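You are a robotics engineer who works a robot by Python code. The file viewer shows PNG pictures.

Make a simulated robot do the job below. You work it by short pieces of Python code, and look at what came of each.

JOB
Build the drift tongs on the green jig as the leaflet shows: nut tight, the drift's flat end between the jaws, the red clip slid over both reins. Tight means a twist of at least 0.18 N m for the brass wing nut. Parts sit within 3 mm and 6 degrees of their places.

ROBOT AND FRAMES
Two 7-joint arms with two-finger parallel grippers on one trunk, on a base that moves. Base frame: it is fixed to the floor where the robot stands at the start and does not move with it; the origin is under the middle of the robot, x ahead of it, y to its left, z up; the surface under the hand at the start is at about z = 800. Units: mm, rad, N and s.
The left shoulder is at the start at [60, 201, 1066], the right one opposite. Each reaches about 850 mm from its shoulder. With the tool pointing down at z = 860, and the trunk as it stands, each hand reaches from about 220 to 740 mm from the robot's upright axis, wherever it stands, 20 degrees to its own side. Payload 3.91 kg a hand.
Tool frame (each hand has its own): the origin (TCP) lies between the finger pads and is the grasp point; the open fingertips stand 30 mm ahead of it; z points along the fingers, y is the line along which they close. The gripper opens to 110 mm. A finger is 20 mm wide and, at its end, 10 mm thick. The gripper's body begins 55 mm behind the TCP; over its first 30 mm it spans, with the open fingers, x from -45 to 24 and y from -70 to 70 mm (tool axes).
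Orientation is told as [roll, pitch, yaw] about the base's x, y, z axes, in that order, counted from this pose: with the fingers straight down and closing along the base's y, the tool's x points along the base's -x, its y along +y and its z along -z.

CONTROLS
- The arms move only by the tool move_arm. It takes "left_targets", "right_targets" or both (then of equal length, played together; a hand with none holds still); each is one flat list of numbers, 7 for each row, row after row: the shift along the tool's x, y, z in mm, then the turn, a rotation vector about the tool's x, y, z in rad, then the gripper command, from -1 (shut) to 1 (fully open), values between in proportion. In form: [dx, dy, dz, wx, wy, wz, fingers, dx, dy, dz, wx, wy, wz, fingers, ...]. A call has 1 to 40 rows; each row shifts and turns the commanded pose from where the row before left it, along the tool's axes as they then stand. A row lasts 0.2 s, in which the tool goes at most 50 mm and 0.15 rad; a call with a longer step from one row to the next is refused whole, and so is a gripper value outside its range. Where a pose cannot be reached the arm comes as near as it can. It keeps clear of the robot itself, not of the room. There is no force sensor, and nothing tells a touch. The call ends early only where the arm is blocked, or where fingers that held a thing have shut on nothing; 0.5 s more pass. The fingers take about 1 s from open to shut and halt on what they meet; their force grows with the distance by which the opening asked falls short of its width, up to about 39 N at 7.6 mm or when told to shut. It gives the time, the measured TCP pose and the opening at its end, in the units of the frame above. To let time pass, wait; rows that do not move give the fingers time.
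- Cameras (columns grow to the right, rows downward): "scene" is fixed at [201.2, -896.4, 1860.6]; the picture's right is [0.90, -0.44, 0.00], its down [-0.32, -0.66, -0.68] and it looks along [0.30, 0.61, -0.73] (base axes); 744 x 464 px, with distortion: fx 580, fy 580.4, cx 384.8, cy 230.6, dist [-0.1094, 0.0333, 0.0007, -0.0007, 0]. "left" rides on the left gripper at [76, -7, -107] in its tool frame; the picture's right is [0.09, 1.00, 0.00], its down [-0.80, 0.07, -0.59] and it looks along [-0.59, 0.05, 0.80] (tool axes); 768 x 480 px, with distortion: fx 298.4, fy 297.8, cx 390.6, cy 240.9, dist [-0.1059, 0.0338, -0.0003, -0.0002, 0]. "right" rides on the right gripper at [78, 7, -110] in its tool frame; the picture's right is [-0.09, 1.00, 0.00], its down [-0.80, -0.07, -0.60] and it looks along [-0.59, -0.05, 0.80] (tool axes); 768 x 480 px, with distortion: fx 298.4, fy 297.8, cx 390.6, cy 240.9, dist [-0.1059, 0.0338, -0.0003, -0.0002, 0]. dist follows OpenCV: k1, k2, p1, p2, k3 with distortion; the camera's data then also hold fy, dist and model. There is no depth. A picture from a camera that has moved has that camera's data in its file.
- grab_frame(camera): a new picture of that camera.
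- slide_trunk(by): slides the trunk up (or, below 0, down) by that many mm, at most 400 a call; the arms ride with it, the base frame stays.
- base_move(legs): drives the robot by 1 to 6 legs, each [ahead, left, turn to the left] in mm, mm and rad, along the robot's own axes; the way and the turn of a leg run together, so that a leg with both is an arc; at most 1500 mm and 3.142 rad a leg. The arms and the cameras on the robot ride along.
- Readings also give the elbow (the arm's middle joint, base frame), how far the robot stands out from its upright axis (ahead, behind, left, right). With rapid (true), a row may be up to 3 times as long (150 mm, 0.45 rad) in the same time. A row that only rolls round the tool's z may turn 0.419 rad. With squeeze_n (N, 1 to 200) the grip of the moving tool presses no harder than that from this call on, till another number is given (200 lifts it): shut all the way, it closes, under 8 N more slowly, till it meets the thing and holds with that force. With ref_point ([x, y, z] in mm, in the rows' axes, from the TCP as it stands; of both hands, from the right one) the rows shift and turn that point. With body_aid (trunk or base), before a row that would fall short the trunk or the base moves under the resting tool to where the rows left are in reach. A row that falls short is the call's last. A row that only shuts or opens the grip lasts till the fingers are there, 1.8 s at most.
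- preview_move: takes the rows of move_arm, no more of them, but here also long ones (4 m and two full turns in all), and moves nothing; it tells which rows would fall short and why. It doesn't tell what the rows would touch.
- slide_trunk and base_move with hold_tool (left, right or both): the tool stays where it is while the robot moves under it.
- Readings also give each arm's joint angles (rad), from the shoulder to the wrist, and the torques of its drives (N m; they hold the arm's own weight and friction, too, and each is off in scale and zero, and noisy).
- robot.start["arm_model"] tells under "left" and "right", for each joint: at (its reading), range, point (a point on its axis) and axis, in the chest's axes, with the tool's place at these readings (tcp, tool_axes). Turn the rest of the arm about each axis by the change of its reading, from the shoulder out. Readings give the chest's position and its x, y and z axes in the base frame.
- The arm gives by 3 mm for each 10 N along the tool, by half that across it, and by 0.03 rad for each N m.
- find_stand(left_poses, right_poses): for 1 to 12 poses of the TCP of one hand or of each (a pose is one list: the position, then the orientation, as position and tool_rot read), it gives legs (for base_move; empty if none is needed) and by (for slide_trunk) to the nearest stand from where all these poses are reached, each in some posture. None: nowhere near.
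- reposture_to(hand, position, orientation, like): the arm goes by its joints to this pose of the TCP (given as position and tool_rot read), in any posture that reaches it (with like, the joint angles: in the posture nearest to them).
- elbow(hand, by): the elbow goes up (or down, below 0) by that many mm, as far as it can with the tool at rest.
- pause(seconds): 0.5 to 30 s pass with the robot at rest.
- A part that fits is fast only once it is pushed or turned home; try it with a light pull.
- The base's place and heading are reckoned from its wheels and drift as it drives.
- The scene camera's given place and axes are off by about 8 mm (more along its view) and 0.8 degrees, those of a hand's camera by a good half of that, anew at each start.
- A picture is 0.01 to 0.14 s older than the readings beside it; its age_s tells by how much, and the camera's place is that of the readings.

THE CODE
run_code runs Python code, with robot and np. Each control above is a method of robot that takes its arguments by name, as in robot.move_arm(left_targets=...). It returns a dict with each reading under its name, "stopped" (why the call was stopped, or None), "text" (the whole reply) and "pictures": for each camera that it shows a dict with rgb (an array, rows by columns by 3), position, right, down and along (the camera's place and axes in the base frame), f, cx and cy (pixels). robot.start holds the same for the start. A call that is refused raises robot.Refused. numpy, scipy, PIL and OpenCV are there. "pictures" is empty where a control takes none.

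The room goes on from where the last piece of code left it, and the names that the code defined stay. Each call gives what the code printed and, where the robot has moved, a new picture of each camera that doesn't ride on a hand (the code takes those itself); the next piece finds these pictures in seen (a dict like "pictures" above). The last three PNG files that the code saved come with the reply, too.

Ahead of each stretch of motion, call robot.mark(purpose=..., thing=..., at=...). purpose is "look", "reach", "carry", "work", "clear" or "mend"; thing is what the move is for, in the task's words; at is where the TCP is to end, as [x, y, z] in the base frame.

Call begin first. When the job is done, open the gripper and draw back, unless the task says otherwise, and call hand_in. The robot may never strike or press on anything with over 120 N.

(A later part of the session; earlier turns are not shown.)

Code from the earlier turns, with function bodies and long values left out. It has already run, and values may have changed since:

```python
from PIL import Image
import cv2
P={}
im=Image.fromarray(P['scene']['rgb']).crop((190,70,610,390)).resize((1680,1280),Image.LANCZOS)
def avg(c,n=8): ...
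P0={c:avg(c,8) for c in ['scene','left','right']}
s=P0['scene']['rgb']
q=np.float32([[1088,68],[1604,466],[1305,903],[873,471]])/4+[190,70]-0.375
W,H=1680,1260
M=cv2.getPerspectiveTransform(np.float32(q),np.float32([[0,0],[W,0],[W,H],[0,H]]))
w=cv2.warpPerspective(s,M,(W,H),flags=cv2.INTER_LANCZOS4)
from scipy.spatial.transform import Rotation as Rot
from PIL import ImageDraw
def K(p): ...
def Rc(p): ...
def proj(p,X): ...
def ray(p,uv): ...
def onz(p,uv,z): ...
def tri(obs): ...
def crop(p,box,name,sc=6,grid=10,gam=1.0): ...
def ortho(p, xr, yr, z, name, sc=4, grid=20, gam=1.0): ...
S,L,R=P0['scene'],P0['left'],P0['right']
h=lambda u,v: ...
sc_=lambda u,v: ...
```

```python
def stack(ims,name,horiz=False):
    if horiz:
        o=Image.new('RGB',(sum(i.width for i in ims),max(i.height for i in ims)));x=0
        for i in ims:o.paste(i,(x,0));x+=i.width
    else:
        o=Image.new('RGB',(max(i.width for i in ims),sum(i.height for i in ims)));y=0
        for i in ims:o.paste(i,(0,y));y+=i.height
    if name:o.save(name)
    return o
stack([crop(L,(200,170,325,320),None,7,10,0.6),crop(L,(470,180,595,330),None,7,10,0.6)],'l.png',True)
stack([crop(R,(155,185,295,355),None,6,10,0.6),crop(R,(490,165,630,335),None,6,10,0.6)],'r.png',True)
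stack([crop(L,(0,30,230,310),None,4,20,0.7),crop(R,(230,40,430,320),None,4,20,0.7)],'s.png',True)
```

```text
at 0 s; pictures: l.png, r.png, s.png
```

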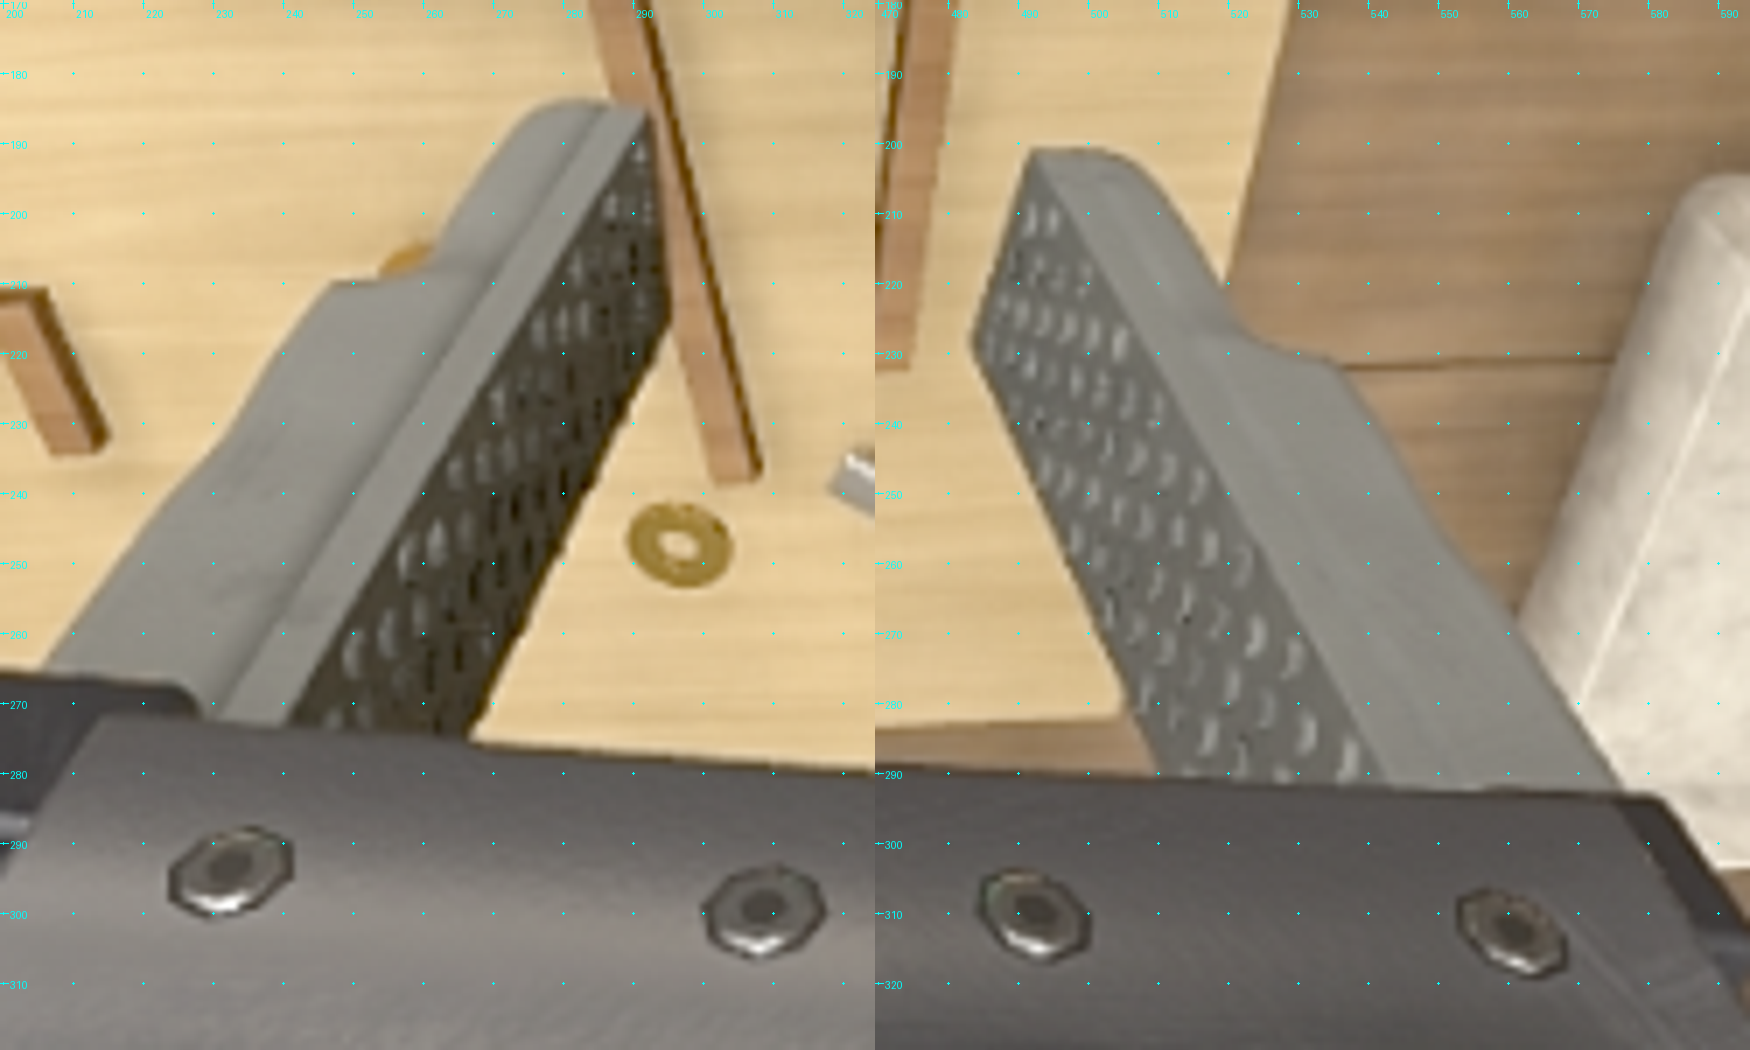

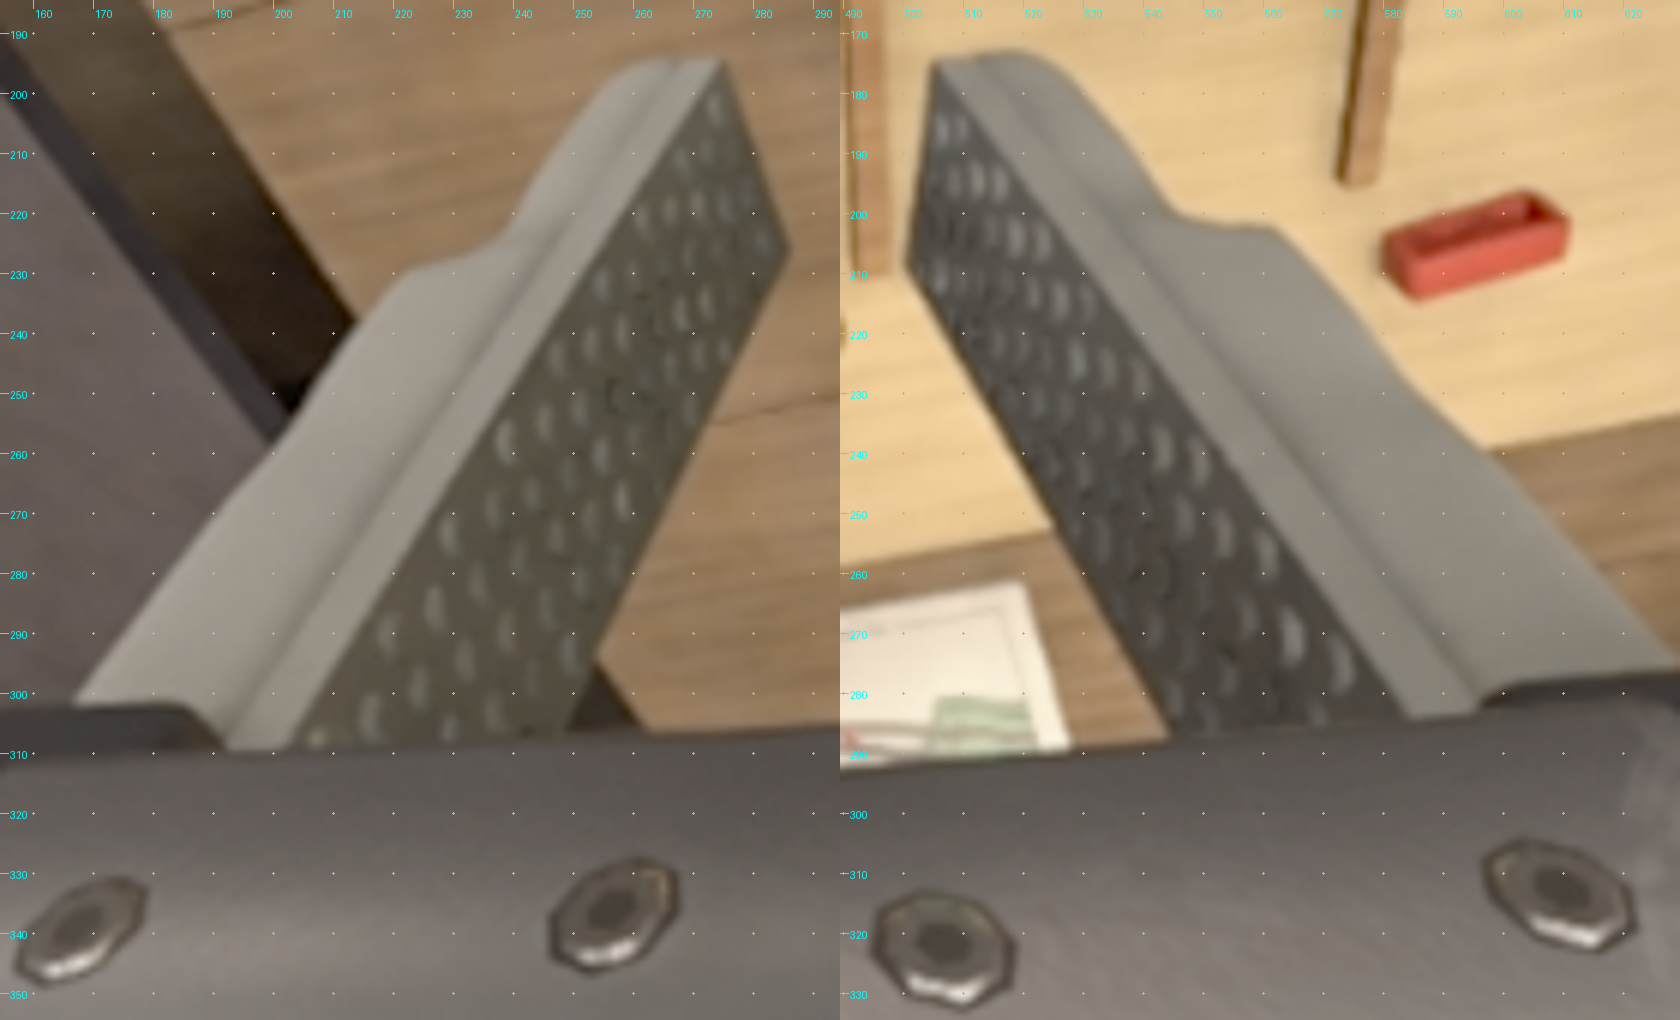

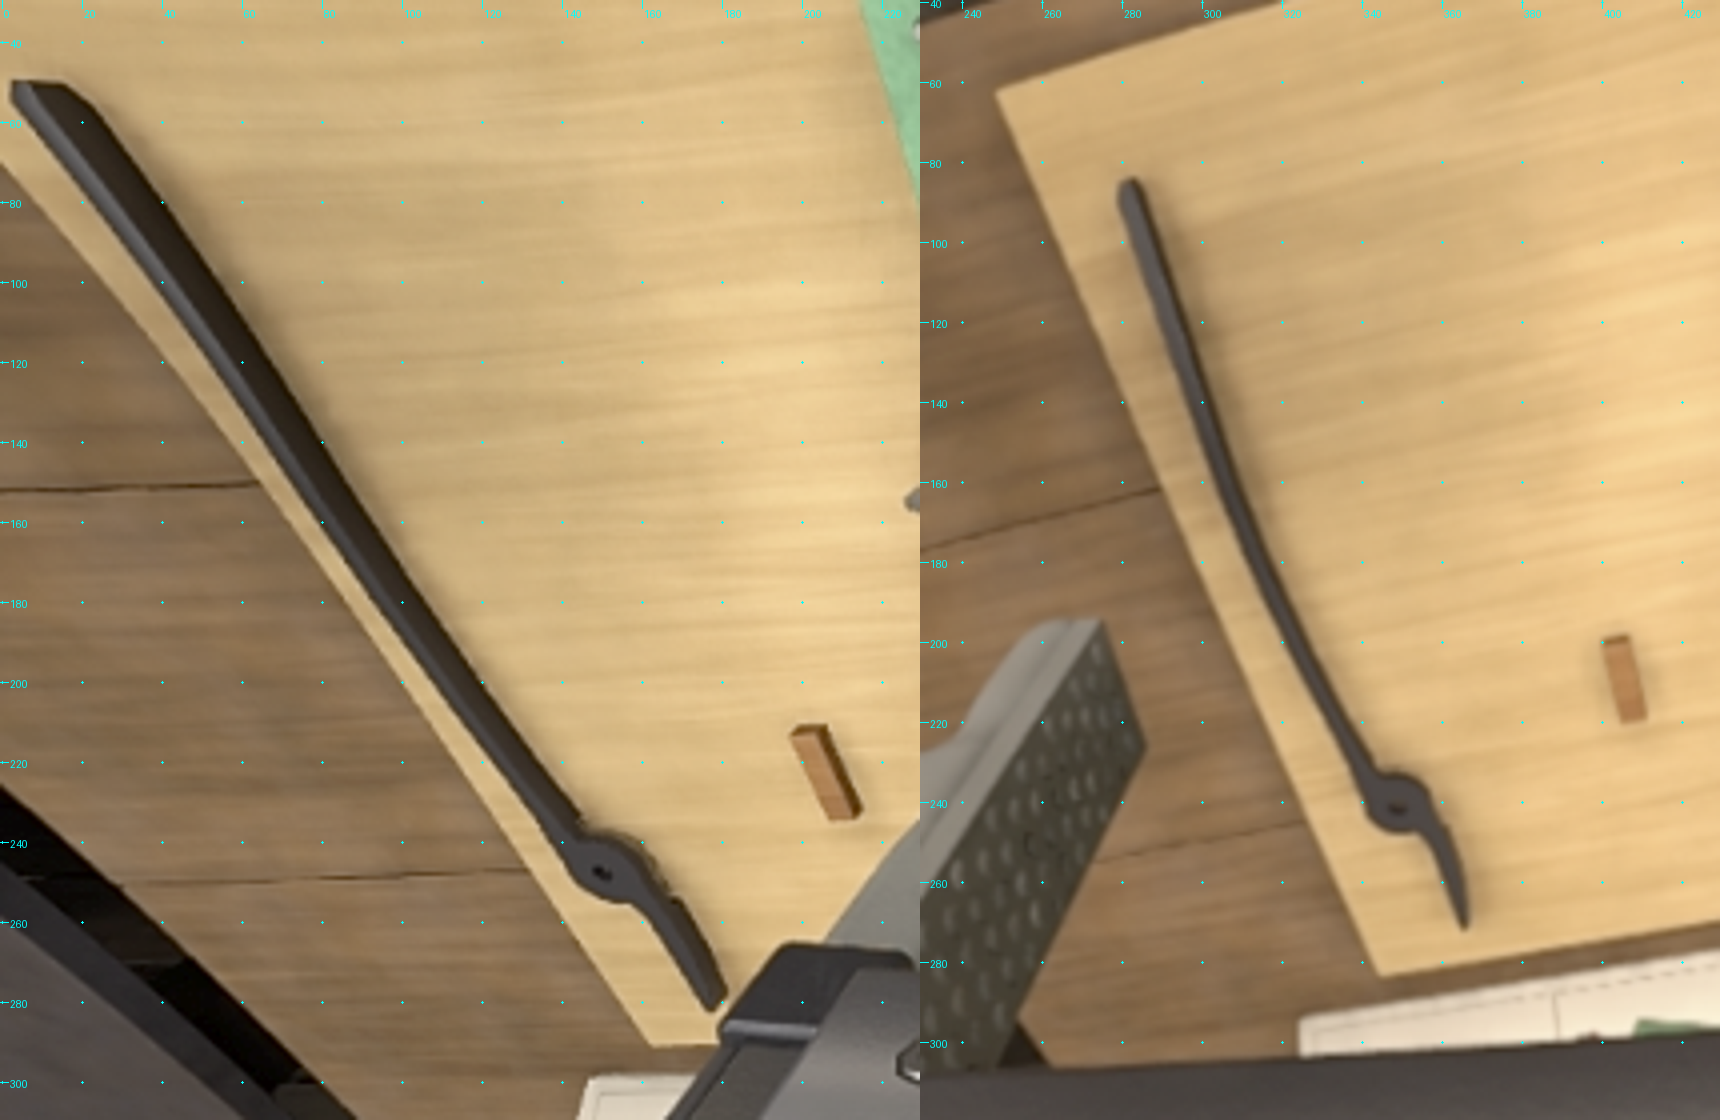

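```python
from scipy.optimize import least_squares
R0=np.diag([-1.,1,-1])
def rpy2R(r): return Rot.from_euler('xyz',r).as_matrix()@R0
def R2rpy(Rm): return Rot.from_matrix(Rm@R0).as_euler('xyz')
ST=dict(robot.start)
def pose(hd,st=None):
    st=st or ST
    return np.array(st[hd+'_position'],float),rpy2R(st[hd+'_tool_rot'])
NOM={}
for hd in ['left','right']:
    p=P0[hd]; tp,tR=pose(hd); p['cam']=hd; p['tp']=tp; p['tR']=tR; p['open']=ST[hd+'_opening']
    NOM[hd]=(tR.T@(p['position']-tp),Rc(p)@tR); print(NOM[hd][0],np.round(NOM[hd][1],4).tolist())
S['cam']='scene';S['tp']=np.zeros(3);S['tR']=np.eye(3); NOM['scene']=(S['position'].copy(),Rc(S))
CAL={c:np.zeros(6) for c in NOM}
def cal(p,c=None,tool=False,dp=None):
    c=(c or CAL)[p['cam']]; t,Rm=NOM[p['cam']]
    t=t+c[:3]; Rm=Rm@Rot.from_rotvec(c[3:]).as_matrix().T
    q=dict(p)
    tp,tR=(np.zeros(3),np.eye(3)) if tool else (p['tp'],p['tR'])
    if dp is not None and not tool: tp=tp+dp[:3]; tR=Rot.from_rotvec(dp[3:]).as_matrix()@tR
    q['position']=tp+tR@t; q['right'],q['down'],q['along']=Rm@tR.T
    return q
def cc(x0,y0,sc,ox=0,oy=0): return lambda X,Y:(x0+(X-ox)/sc-.5,y0+(Y-oy)/sc-.5)
l=cc(200,0,5);r=cc(420,0,5);s=cc(215,150,8);l2=cc(0,30,4);r2=cc(230,40,4,920)
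IM={'L0':L,'R0':R,'S0':S}
OBS={}
def add(n,**kw): OBS.setdefault(n,{}).update(kw)
add('hole',L0=l(890,285),R0=r(894,171),S0=s(366,555))
for i,(a,b,c) in enumerate(zip([(153,190),(180,287),(212,396),(236,479)],[(305,175),(311,256),(317,348),(322,421)],[(494,884),(549,859),(615,828),(668,804)])): add('pin%d'%i,L0=l(*a),R0=r(*b),S0=s(*c))
add('s1n',L0=l(395,656),R0=r(357,571),S0=s(795,755));add('s1f',L0=l(520,1194),R0=r(377,1056),S0=s(1255,540))
add('s2n',L0=l(956,623),R0=r(849,468),S0=s(585,478));add('s2f',L0=l(980,1180),R0=r(784,980),S0=s(1023,283))
add('s3n',L0=l(1428,604),R0=r(1274,381),S0=s(424,270));add('s3f',L0=l(1360,1163),R0=r(1117,917))
add('washer',L0=l(485,1239),R0=r(321,1106),S0=s(1346,562))
add('bn',L0=l2(804,733),R0=r2(1616,642),S0=s(1382,926));add('bf',L0=l2(840,818),R0=r2(1634,721),S0=s(1492,870))
add('boss2',L0=l2(602,873),R0=r2(1398,809),S0=sc_(989,866))
add('c_fr',L0=l2(652,1046),R0=r2(1381,976),S0=sc_(1192,850))
add('c_nr',R0=r2(996,92),S0=sc_(557,1212));add('c_fl',R0=r(1221,1138),S0=sc_(617,260))
GR={'left':dict(tip=[(292.4,185.2),(295.6,214.9),(491.8,200.8),(483.1,229.1)],edge=[(240.1,272.9),(266.2,275.5),(543.4,292.2),(510.2,290.4)],scr=[(232.5,293.5),(308.6,299.2),(492.4,309.8),(560.6,312.4)]),
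'right':dict(tip=[(275,194),(286.5,226.3),(504.7,174.5),(500.2,209.2)],edge=[(202.2,309.5),(248.7,306.3),(584.8,284.2),(544.7,287.5)],scr=[(167.8,339.2),(256.8,336.3),(506.7,321.7),(609.7,313.0)])}
LEVEL=[['pin0','pin1','pin2','pin3'],['s1n','s1f','s2n','s2f','s3n','s3f'],['c_fr','c_nr','c_fl']]
PT={};DP={}
def BA(verbose=True):
    global CAL,G
    names=[n for n in OBS if len(OBS[n])>1]; ims=sorted({k for n in names for k in OBS[n]})
    hi=[k for k in ims if IM[k]['cam']!='scene']
    X0=np.array([tri([(cal(IM[k]),uv) for k,uv in OBS[n].items()])[0] for n in names])
    x0=np.r_[CAL['left'],CAL['right'],CAL['scene'],[10,30,55,25,20,38,-60],np.zeros(6*len(hi)),X0.ravel()]
    idx={k:[i for i,n in enumerate(names) if k in OBS[n]] for k in ims}; uv={k:np.array([OBS[names[i]][k] for i in idx[k]]) for k in ims}
    def f(x,show=False):
        C=dict(left=x[:6],right=x[6:12],scene=x[12:18]); w,zt,ho,xs,y1,y2,zs=x[18:25]; D=x[25:25+6*len(hi)].reshape(-1,6); X=x[25+6*len(hi):].reshape(-1,3)
        o=[C['left']/np.r_[[6]*3,[.009]*3],C['right']/np.r_[[6]*3,[.009]*3],C['scene']/np.r_[[12]*3,[.015]*3],[(w-10)/.5,(zt-30)/.5,(ho-55)/.3],(D/np.r_[[.3]*3,[.0012]*3]).ravel()]
        for hd in GR:
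            q=cal(P0[hd],C,True); T=np.array([[w,-ho,zt],[-w,-ho,zt],[w,ho,zt],[-w,ho,zt]])
            e1=proj(q,T)-GR[hd]['tip']; e2=proj(q,[[xs,-y2,zs],[xs,-y1,zs],[xs,y1,zs],[xs,y2,zs]])-GR[hd]['scr']
            e3=[]
            for t,u in zip(T,GR[hd]['edge']):
                n=np.cross(t-q['position'],[0,0,1]);n/=np.linalg.norm(n); e3.append(298*n@ray(q,u))
            o+=[e1.ravel()/.5,e2.ravel()/.4,np.array(e3)/.6]
            if show: print(hd,e1.ravel(),e2.ravel(),np.array(e3))
        for k in ims:
            e=proj(cal(IM[k],C,dp=D[hi.index(k)] if k in hi else None),X[idx[k]])-uv[k]; o.append(e.ravel()/.45)
            if show: print(k,'rms',e.std().round(2),[(names[i],ee.round(1).tolist()) for i,ee in zip(idx[k],e) if abs(ee).max()>1])
        for g in LEVEL:
            z=np.array([X[names.index(n),2] for n in g if n in names]); o.append((z-z.mean())/.2)
        return np.concatenate(o)
    sol=least_squares(f,x0,x_scale='jac',loss='soft_l1',f_scale=2.5); x=sol.x
    CAL=dict(left=x[:6],right=x[6:12],scene=x[12:18]);G=x[18:25]
    for i,k in enumerate(hi): DP[k]=x[25+6*i:31+6*i]
    sd=np.sqrt(np.diag(np.linalg.inv(sol.jac.T@sol.jac)))
    for n,X in zip(names,x[25+6*len(hi):].reshape(-1,3)): PT[n]=X
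    if verbose:
        f(x,True)
        for i,c in enumerate(CAL): print(c,CAL[c][:3],np.degrees(CAL[c][3:]),'sd',sd[6*i:6*i+3],np.degrees(sd[6*i+3:6*i+6]))
        print('G',G)
        for n,s_ in zip(names,sd[25+6*len(hi):].reshape(-1,3)):
            if not n.startswith('_'): print(n,PT[n],s_)
BA()
```

```text
[  76.78   -7.36 -106.37] [[0.0874, 0.9962, -0.0006], [-0.8016, 0.0699, -0.5938], [-0.5915, 0.0524, 0.8046]]
[  78.71    6.7  -110.52] [[-0.0898, 0.996, -0.0], [-0.8012, -0.0723, -0.594], [-0.5916, -0.0533, 0.8045]]
left [ 0.07 -0.19  0.06  0.15 -0.04  0.03 -0.22 -0.16] [-0.04 -0.06  0.17  0.05 -0.01 -0.    0.08  0.13] [0.44 0.05 0.06 0.05]
right [ 0.24  0.29  0.05  0.21  0.03 -0.04 -0.13  0.1 ] [-0.06 -0.09  0.05  0.13  0.19  0.2  -0.17 -0.33] [ 0.06  0.51 -0.08  0.05]
L0 rms 0.2 []
R0 rms 0.24 []
S0 rms 0.32 []
left [ 5.96 -1.1  -9.94] [ 0.01  0.44 -0.05] sd [0.53 0.24 1.  ] [0.08 0.15 0.08]
right [-7.85 -0.03 12.31] [-0.17 -0.19  0.18] sd [0.45 0.16 0.91] [0.06 0.13 0.07]
scene [ 4.34 -4.24  0.97] [-0.6  -0.14 -0.12] sd [5.01 4.25 5.68] [0.19 0.24 0.13]
G [  9.51  29.99  55.    23.52  24.59  44.82 -63.  ]
hole [366.39 101.78 837.4 ] [0.9  0.65 1.93]
pin0 [358.22 -45.56 845.82] [0.89 0.55 1.61]
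pin1 [375.38 -43.22 845.82] [0.9  0.56 1.61]
pin2 [395.98 -40.25 845.79] [0.92 0.55 1.61]
pin3 [412.82 -37.9  845.78] [0.95 0.56 1.61]
s1n [457.97 -16.54 819.26] [1.09 0.66 1.92]
s1f [620.23   3.75 819.35] [1.65 0.74 1.93]
s2n [439.24 121.4  819.26] [1.06 0.76 1.93]
s2f [602.38 143.51 819.32] [1.61 0.93 1.93]
s3n [423.81 235.07 819.28] [1.05 1.09 1.93]
s3f [586.96 257.37 819.28] [1.61 1.31 1.93]
washer [643.09 -11.58 814.33] [1.77 0.74 2.19]
bn [ 586.49 -150.53  819.32] [1.53 0.83 2.09]
bf [ 624.44 -145.93  820.62] [1.67 0.83 2.11]
boss2 [ 658.58 -254.97  824.41] [1.85 1.14 2.18]
c_fr [ 775.64 -286.74  810.56] [2.42 1.33 2.22]
c_nr [ 361.1  -341.64  810.56] [1.07 1.26 2.21]
c_fl [692.12 348.65 810.55] [2.2  2.37 2.22]
at 0 s; pictures: none, as the robot has not moved
```

```python
Lc,Rc_,Sc=cal(L),cal(R),cal(S)
ortho(Lc,(310,700),(-100,300),826,'l.png',4,20,0.8)
ortho(Rc_,(380,780),(-340,60),824,'r.png',4,20,0.7)
def UV(p,X): return proj(p,X)
print('stud top',tri([(Lc,l(1206,783)),(Rc_,r(1082,568)),(Sc,s(586,274))]))
print('stud base',tri([(Lc,l(1198,757)),(Rc_,r(1052,560)),(Sc,s(587,317))]))
print('jaw tip',tri([(Lc,l(1514,793)),(Rc_,r(1350,538)),(Sc,s(503,155))]))
print('jaw root',tri([(Lc,l(1292,811)),(Rc_,r(1140,590)),(Sc,s(580,243))]))
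print('rein end',tri([(Lc,l(135,778)),(Rc_,r(132,706)),(Sc,s(972,858))]))
print('black rein end',tri([(Lc,l2(14,86)),(Rc_,r2(1128,188)),(Sc,sc_(585,1113))]))
print('black tip',tri([(Lc,l2(710,1009)),(Rc_,r2(1465,929)),(Sc,sc_(1089,797))]))
print('nut',tri([(Rc_,r(254,925)),(Sc,s(1165,700))]))
for n,(a,b,c) in dict(leafBR=(l2(591,1074),r2(1298,1018),sc_(1305,903))).items(): print(n,tri([(Lc,a),(Rc_,b),(Sc,c)]))
print('leafBL',tri([(Rc_,r(503,1313)),(Sc,sc_(873,471))]))
```

```text
stud top (array([465.77, 184.24, 841.5 ]), [array([-0.3, -0.3]), array([1.5, 1.3]), array([-0.2,  0.8])])
stud base (array([465.34, 184.83, 825.05]), [array([-0.1,  0.1]), array([ 0.2, -0.3]), array([ 0.1, -0. ])])
jaw tip (array([464.23, 265.06, 831.39]), [array([0., 0.]), array([-0.2,  0.1]), array([-0.1,  0. ])])
jaw root (array([473.13, 208.6 , 834.16]), [array([-0.2, -0.4]), array([ 1. , -0.2]), array([0.4, 0.2])])
rein end (array([488.5 , -83.45, 830.38]), [array([-0.1, -0.4]), array([ 0.1, -0.2]), array([ 0.3, -0.2])])
black rein end (array([ 394.15, -302.01,  823.78]), [array([1.6, 1. ]), array([-0.6, -0.2]), array([-0.2, -0.1])])
black tip (array([ 735.3 , -236.14,  822.91]), [array([0.3, 0.3]), array([-0.4, -0.2]), array([-0.1, -0.1])])
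nut (array([568.06, -41.33, 817.51]), [array([-0.1, -0.2]), array([ 0.1, -0.1])])
leafBR (array([ 816.47, -342.27,  798.87]), [array([0.2, 0.6]), array([0. , 0.3]), array([-0.5,  0.7])])
leafBL (array([760.7 ,  77.55, 801.36]), [array([-0., -0.]), array([ 0., -0.])])
at 0 s; pictures: l.png, r.png
```

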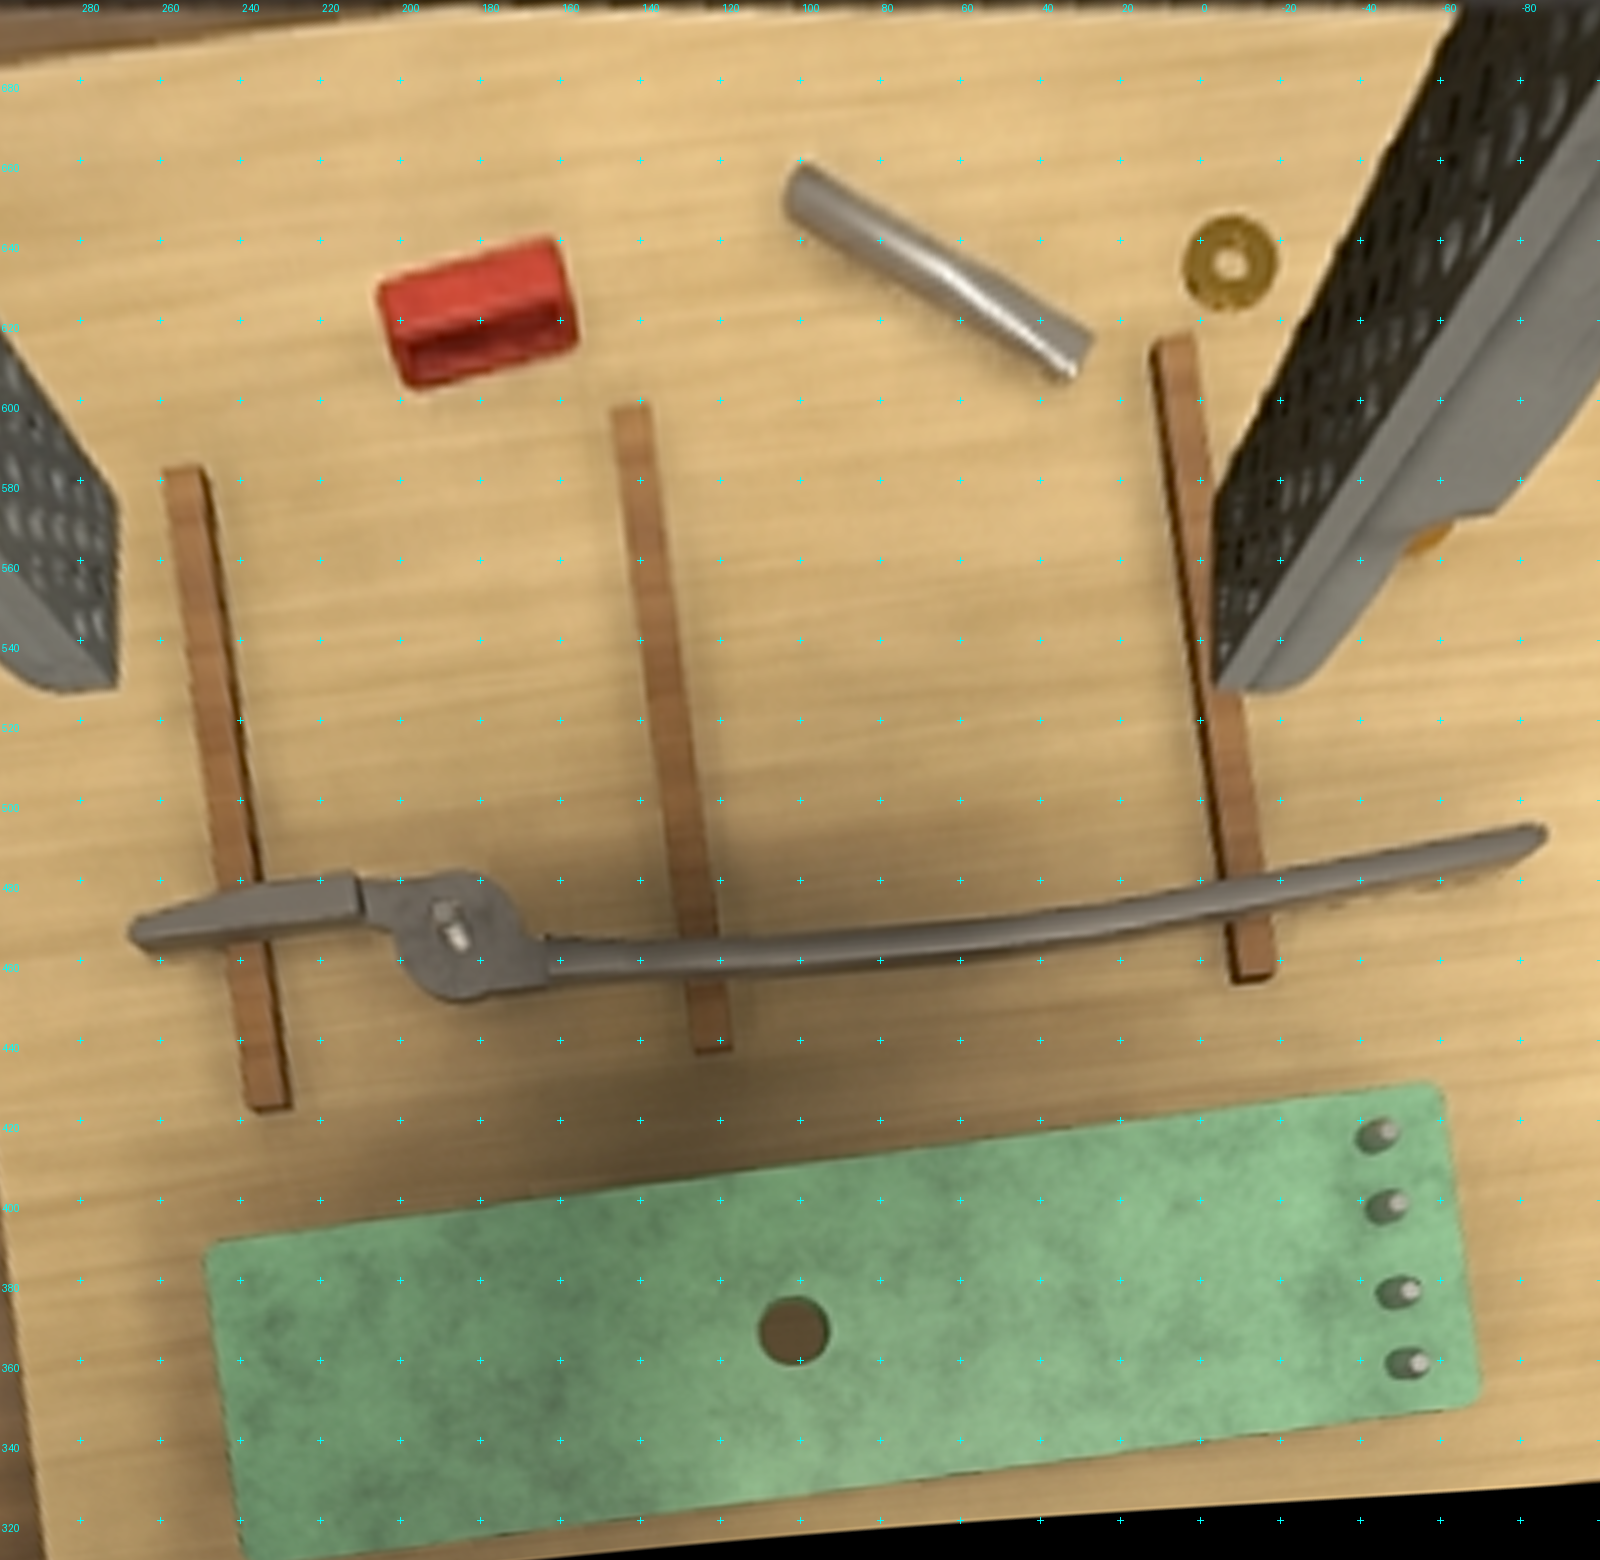

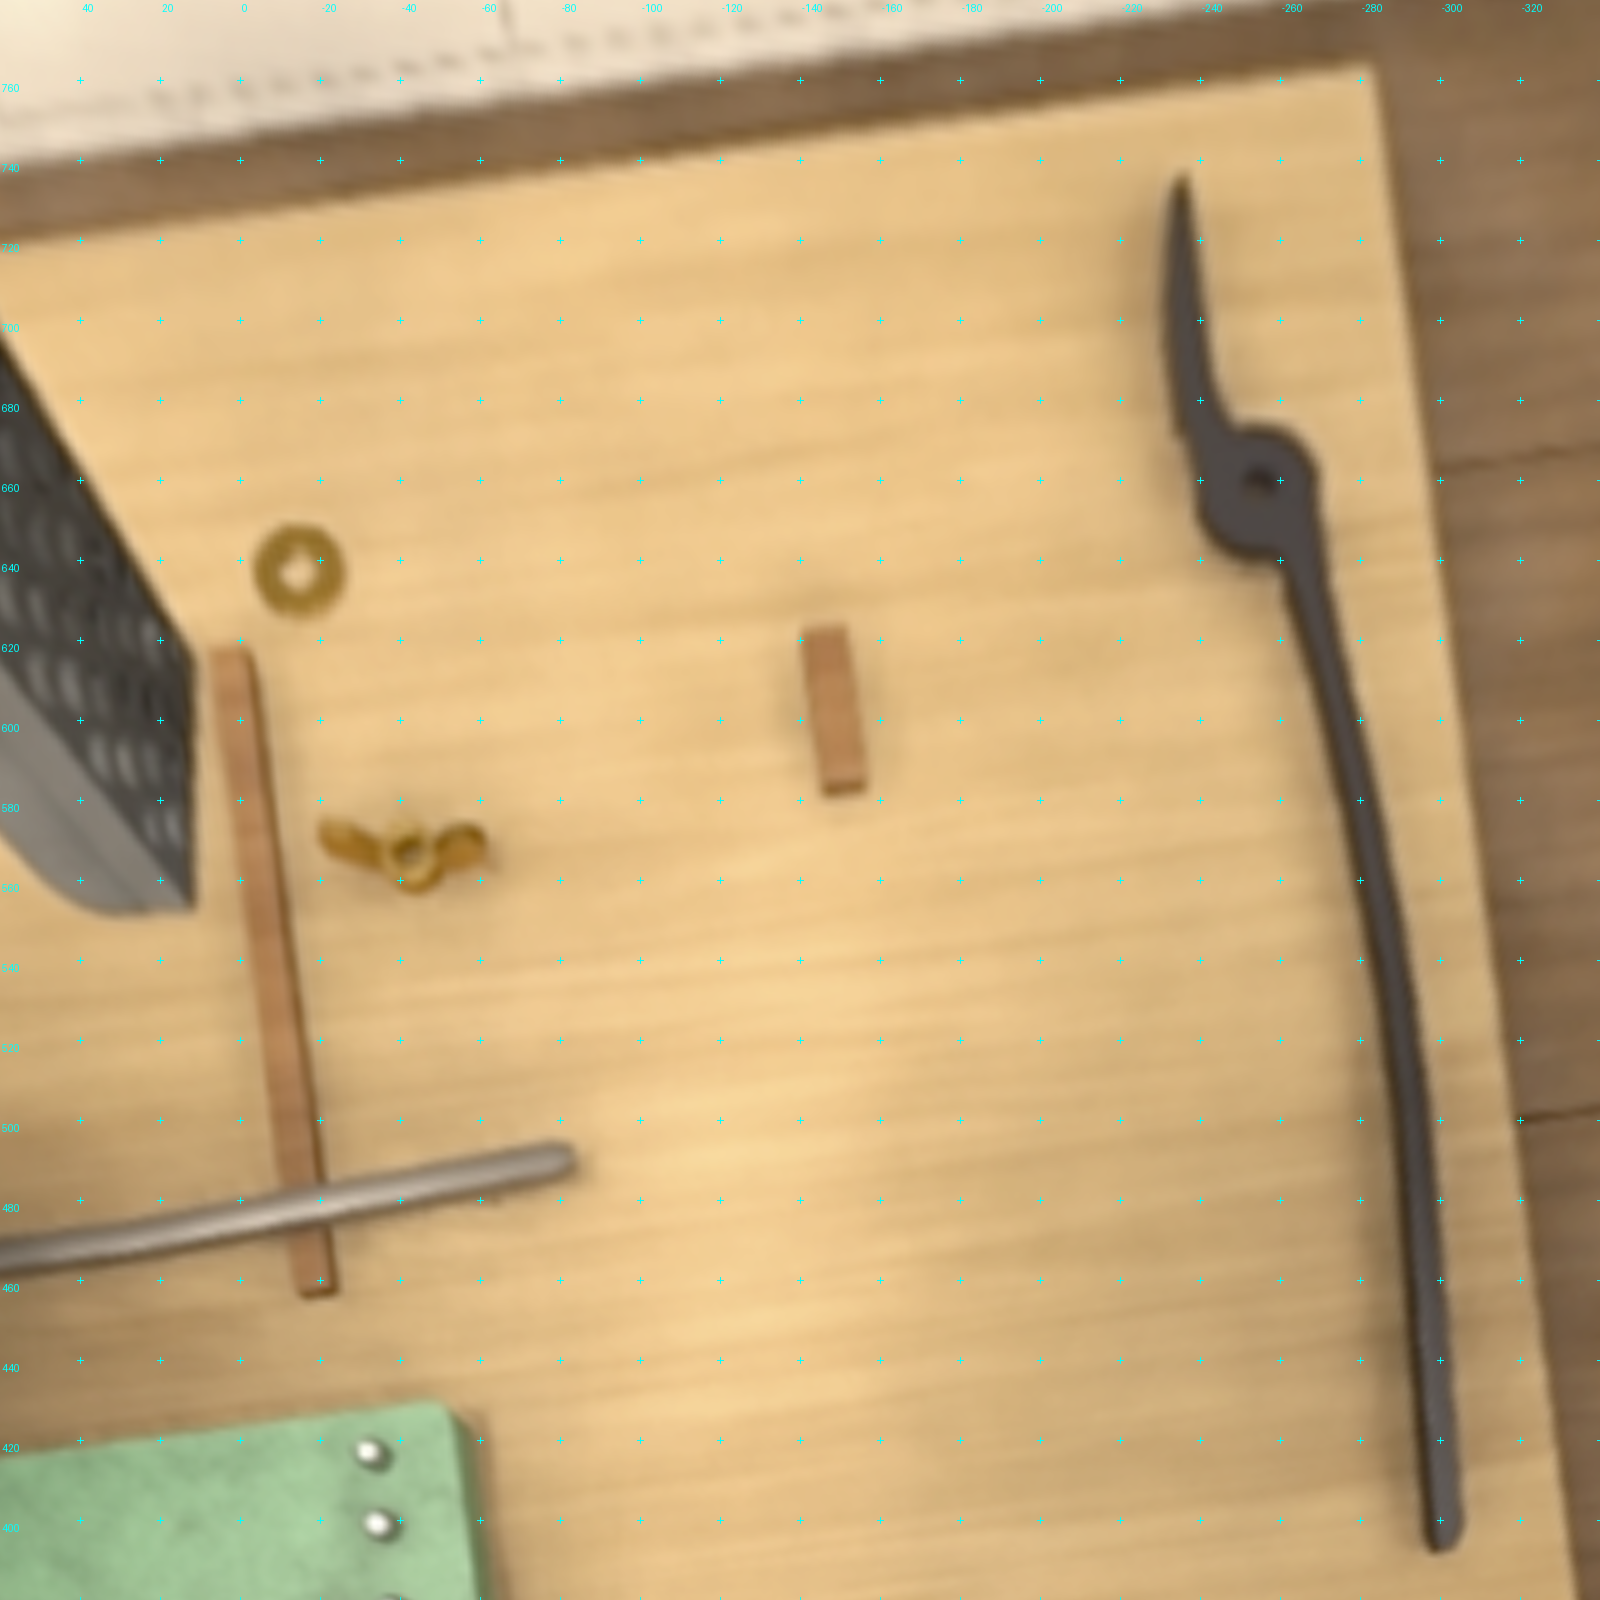

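```python
from scipy.spatial.transform import Slerp
rad=np.radians
def YR(yaw,pitch=0,roll=0): return rpy2R([rad(roll),rad(pitch),rad(yaw)])
CMD={hd:[*pose(hd),110.] for hd in ['left','right']}
def plan(hd,wps,v=40,w=0.14,blend=30,start=None,acc=2.0):
    """wps: list of (pos,R,opening) (None keeps); corners are rounded; eased in and out"""
    p,Rm,o=start or CMD[hd]; Ps=[np.array(p,float)];Rs=[Rm];Os=[o]
    for a,b,c in wps:
        Ps.append(Ps[-1] if a is None else np.array(a,float));Rs.append(Rs[-1] if b is None else b);Os.append(Os[-1] if c is None else c)
    T=[0]
    for i in range(1,len(Ps)):
        T.append(T[-1]+max(np.linalg.norm(Ps[i]-Ps[i-1])/v,Rot.from_matrix(Rs[i-1].T@Rs[i]).magnitude()/w,1e-3))
    T=np.array(T);Ps=np.array(Ps); sl=Slerp(T,Rot.from_matrix(Rs))
    lin=lambda t:np.array([np.interp(t,T,Ps[:,k]) for k in range(3)])
    def pos(t):
        for i in range(1,len(T)-1):
            b=min(blend/v,(T[i]-T[i-1])/2,(T[i+1]-T[i])/2)
            if abs(t-T[i])<b:
                u=(t-T[i]+b)/(2*b); return (1-u)**2*lin(T[i]-b)+2*u*(1-u)*Ps[i]+u*u*lin(T[i]+b)
        return lin(t)
    n=1
    while True:
        sp=np.minimum(1,np.minimum(np.arange(1,n+1),np.arange(n,0,-1))/(acc+1))
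        if sp.sum()>=T[-1]-1e-9: break
        n+=1
    ts=np.minimum(np.cumsum(sp)/sp.sum()*T[-1],T[-1])
    return [(pos(t),sl(t).as_matrix(),float(np.interp(t,T,Os))) for t in ts]
def rows(hd,tr,start=None):
    p,Rm,o=start or CMD[hd]; out=[]
    for a,b,c in tr:
        out+=list(Rm.T@(a-p))+list(Rot.from_matrix(Rm.T@b).as_rotvec())+[float(np.clip(c/55-1,-1,1))]; p,Rm=a,b
    return [float(x) if abs(x)>1e-9 else 0.0 for x in out]
def rep(hd):
    p,Rm=pose(hd)
    print(hd,'t',ST['time'],'pos',p,'rpy',np.degrees(ST[hd+'_tool_rot']),'open',ST[hd+'_opening'],'| err',p-CMD[hd][0],np.degrees(Rot.from_matrix(Rm@CMD[hd][1].T).as_rotvec()),'\n   q',ST[hd+'_joint angles'],'tq',ST[hd+'_joint torques'],'chest',ST['chest position'])
def run(trs,**kw):
    global ST
    n=max(len(t) for t in trs.values()); trs={h_:t+[t[-1]]*(n-len(t)) for h_,t in trs.items()}
    res=robot.move_arm(**{h_+'_targets':rows(h_,t) for h_,t in trs.items()},**kw); ST=res
    for h_,t in trs.items(): CMD[h_]=list(t[-1]); rep(h_)
    if res['stopped']: print('STOPPED',res['stopped'],res['text'])
    return res
def go(hd,wps,v=40,w=0.14,blend=30,acc=2.0,**kw): return run({hd:plan(hd,wps,v,w,blend,acc=acc)},**kw)
def grip(hd,o,**kw): return run({hd:[(CMD[hd][0],CMD[hd][1],o)]},**kw)
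def prev(hd,wps):
    p,Rm,o=CMD[hd];tr=[]
    for a,b,c in wps:
        p=p if a is None else np.array(a,float);Rm=Rm if b is None else b;tr.append((p,Rm,o))
    res=robot.preview_move(**{hd+'_targets':rows(hd,tr)}); print(res['text']); return res
def snap(name,c,n=6):
    p=avg(c,n);p['cam']=c
    if c=='scene': p['tp']=np.zeros(3);p['tR']=np.eye(3)
    else: p['tp'],p['tR']=pose(c);p['open']=ST[c+'_opening']
    IM[name]=p; return cal(p)
prev('left',[([461.5,110,920],YR(-88),None),([461.5,110,852],None,None),([461.5,110,900],None,None),([362,26,900],None,None),([362,26,869],None,None)])
prev('right',[([600,-250,1000],YR(0),None),([585,-280,960],YR(-90),None),([585,-280,920],YR(-168),None),([585,-280,844],None,None),([585,-280,920],None,None),([392,30,920],YR(-78),None),([392,30,869],None,None)])
prev('right',[([640,-250,920],YR(8,-30),None)])
prev('left',[([643,-12,900],YR(0),None),([643,-12,842],None,None)])
prev('right',[([643,-12,900],YR(0),None),([643,-12,842],None,None)])
```

```text
every row is in reach
right hand would fall short: row 6, 7 (row 6: the arm would meet the other arm; short by 19.0 mm and 0.087 rad; the last pose is in reach with the trunk moved by 50.0 mm; with body_aid the robot looks for a place from which the rows are in reach)
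every row is in reach
every row is in reach
every row is in reach
at 0 s; pictures: scene
```

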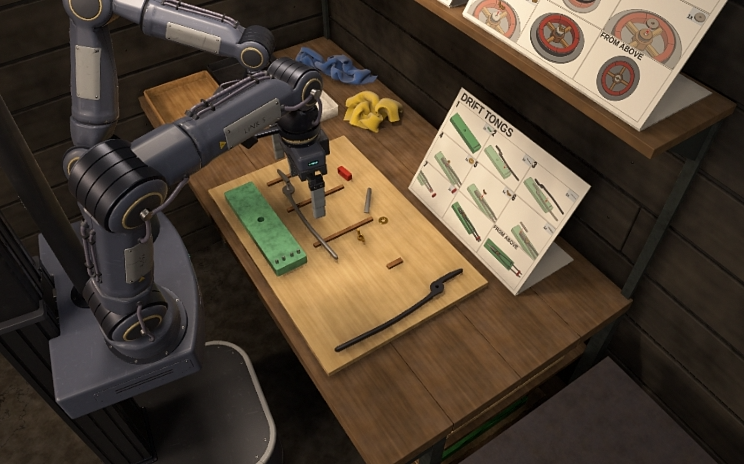

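```python
robot.mark(purpose='reach',thing='grey tong half with the stud',at=[461.5,108,852])
go('left',[([461.5,108,900],YR(-88),44)])
L1=snap('L1','left'); R1=snap('R1','right')
crop(L1,(0,0,768,330),'l.png',2,50,0.8)
ortho(L1,(320,560),(-80,220),826,'r.png',5,20,0.7)
```

```text
left t 3.6 pos [461.3 108.8 900.1] rpy [  0.    -0.17 -87.78] open 43.0 | err [-0.2  0.8  0.1] [-0.17 -0.01  0.22] 
   q [-0.141, 0.724, 0.14, 1.768, -0.593, 0.838, -0.836] tq [-6.42, -15.08, 3.59, -4.17, -0.05, -0.05, -0.04] chest [2.4, -0.7, 1065.7]
at 4 s; pictures: scene, l.png, r.png
```

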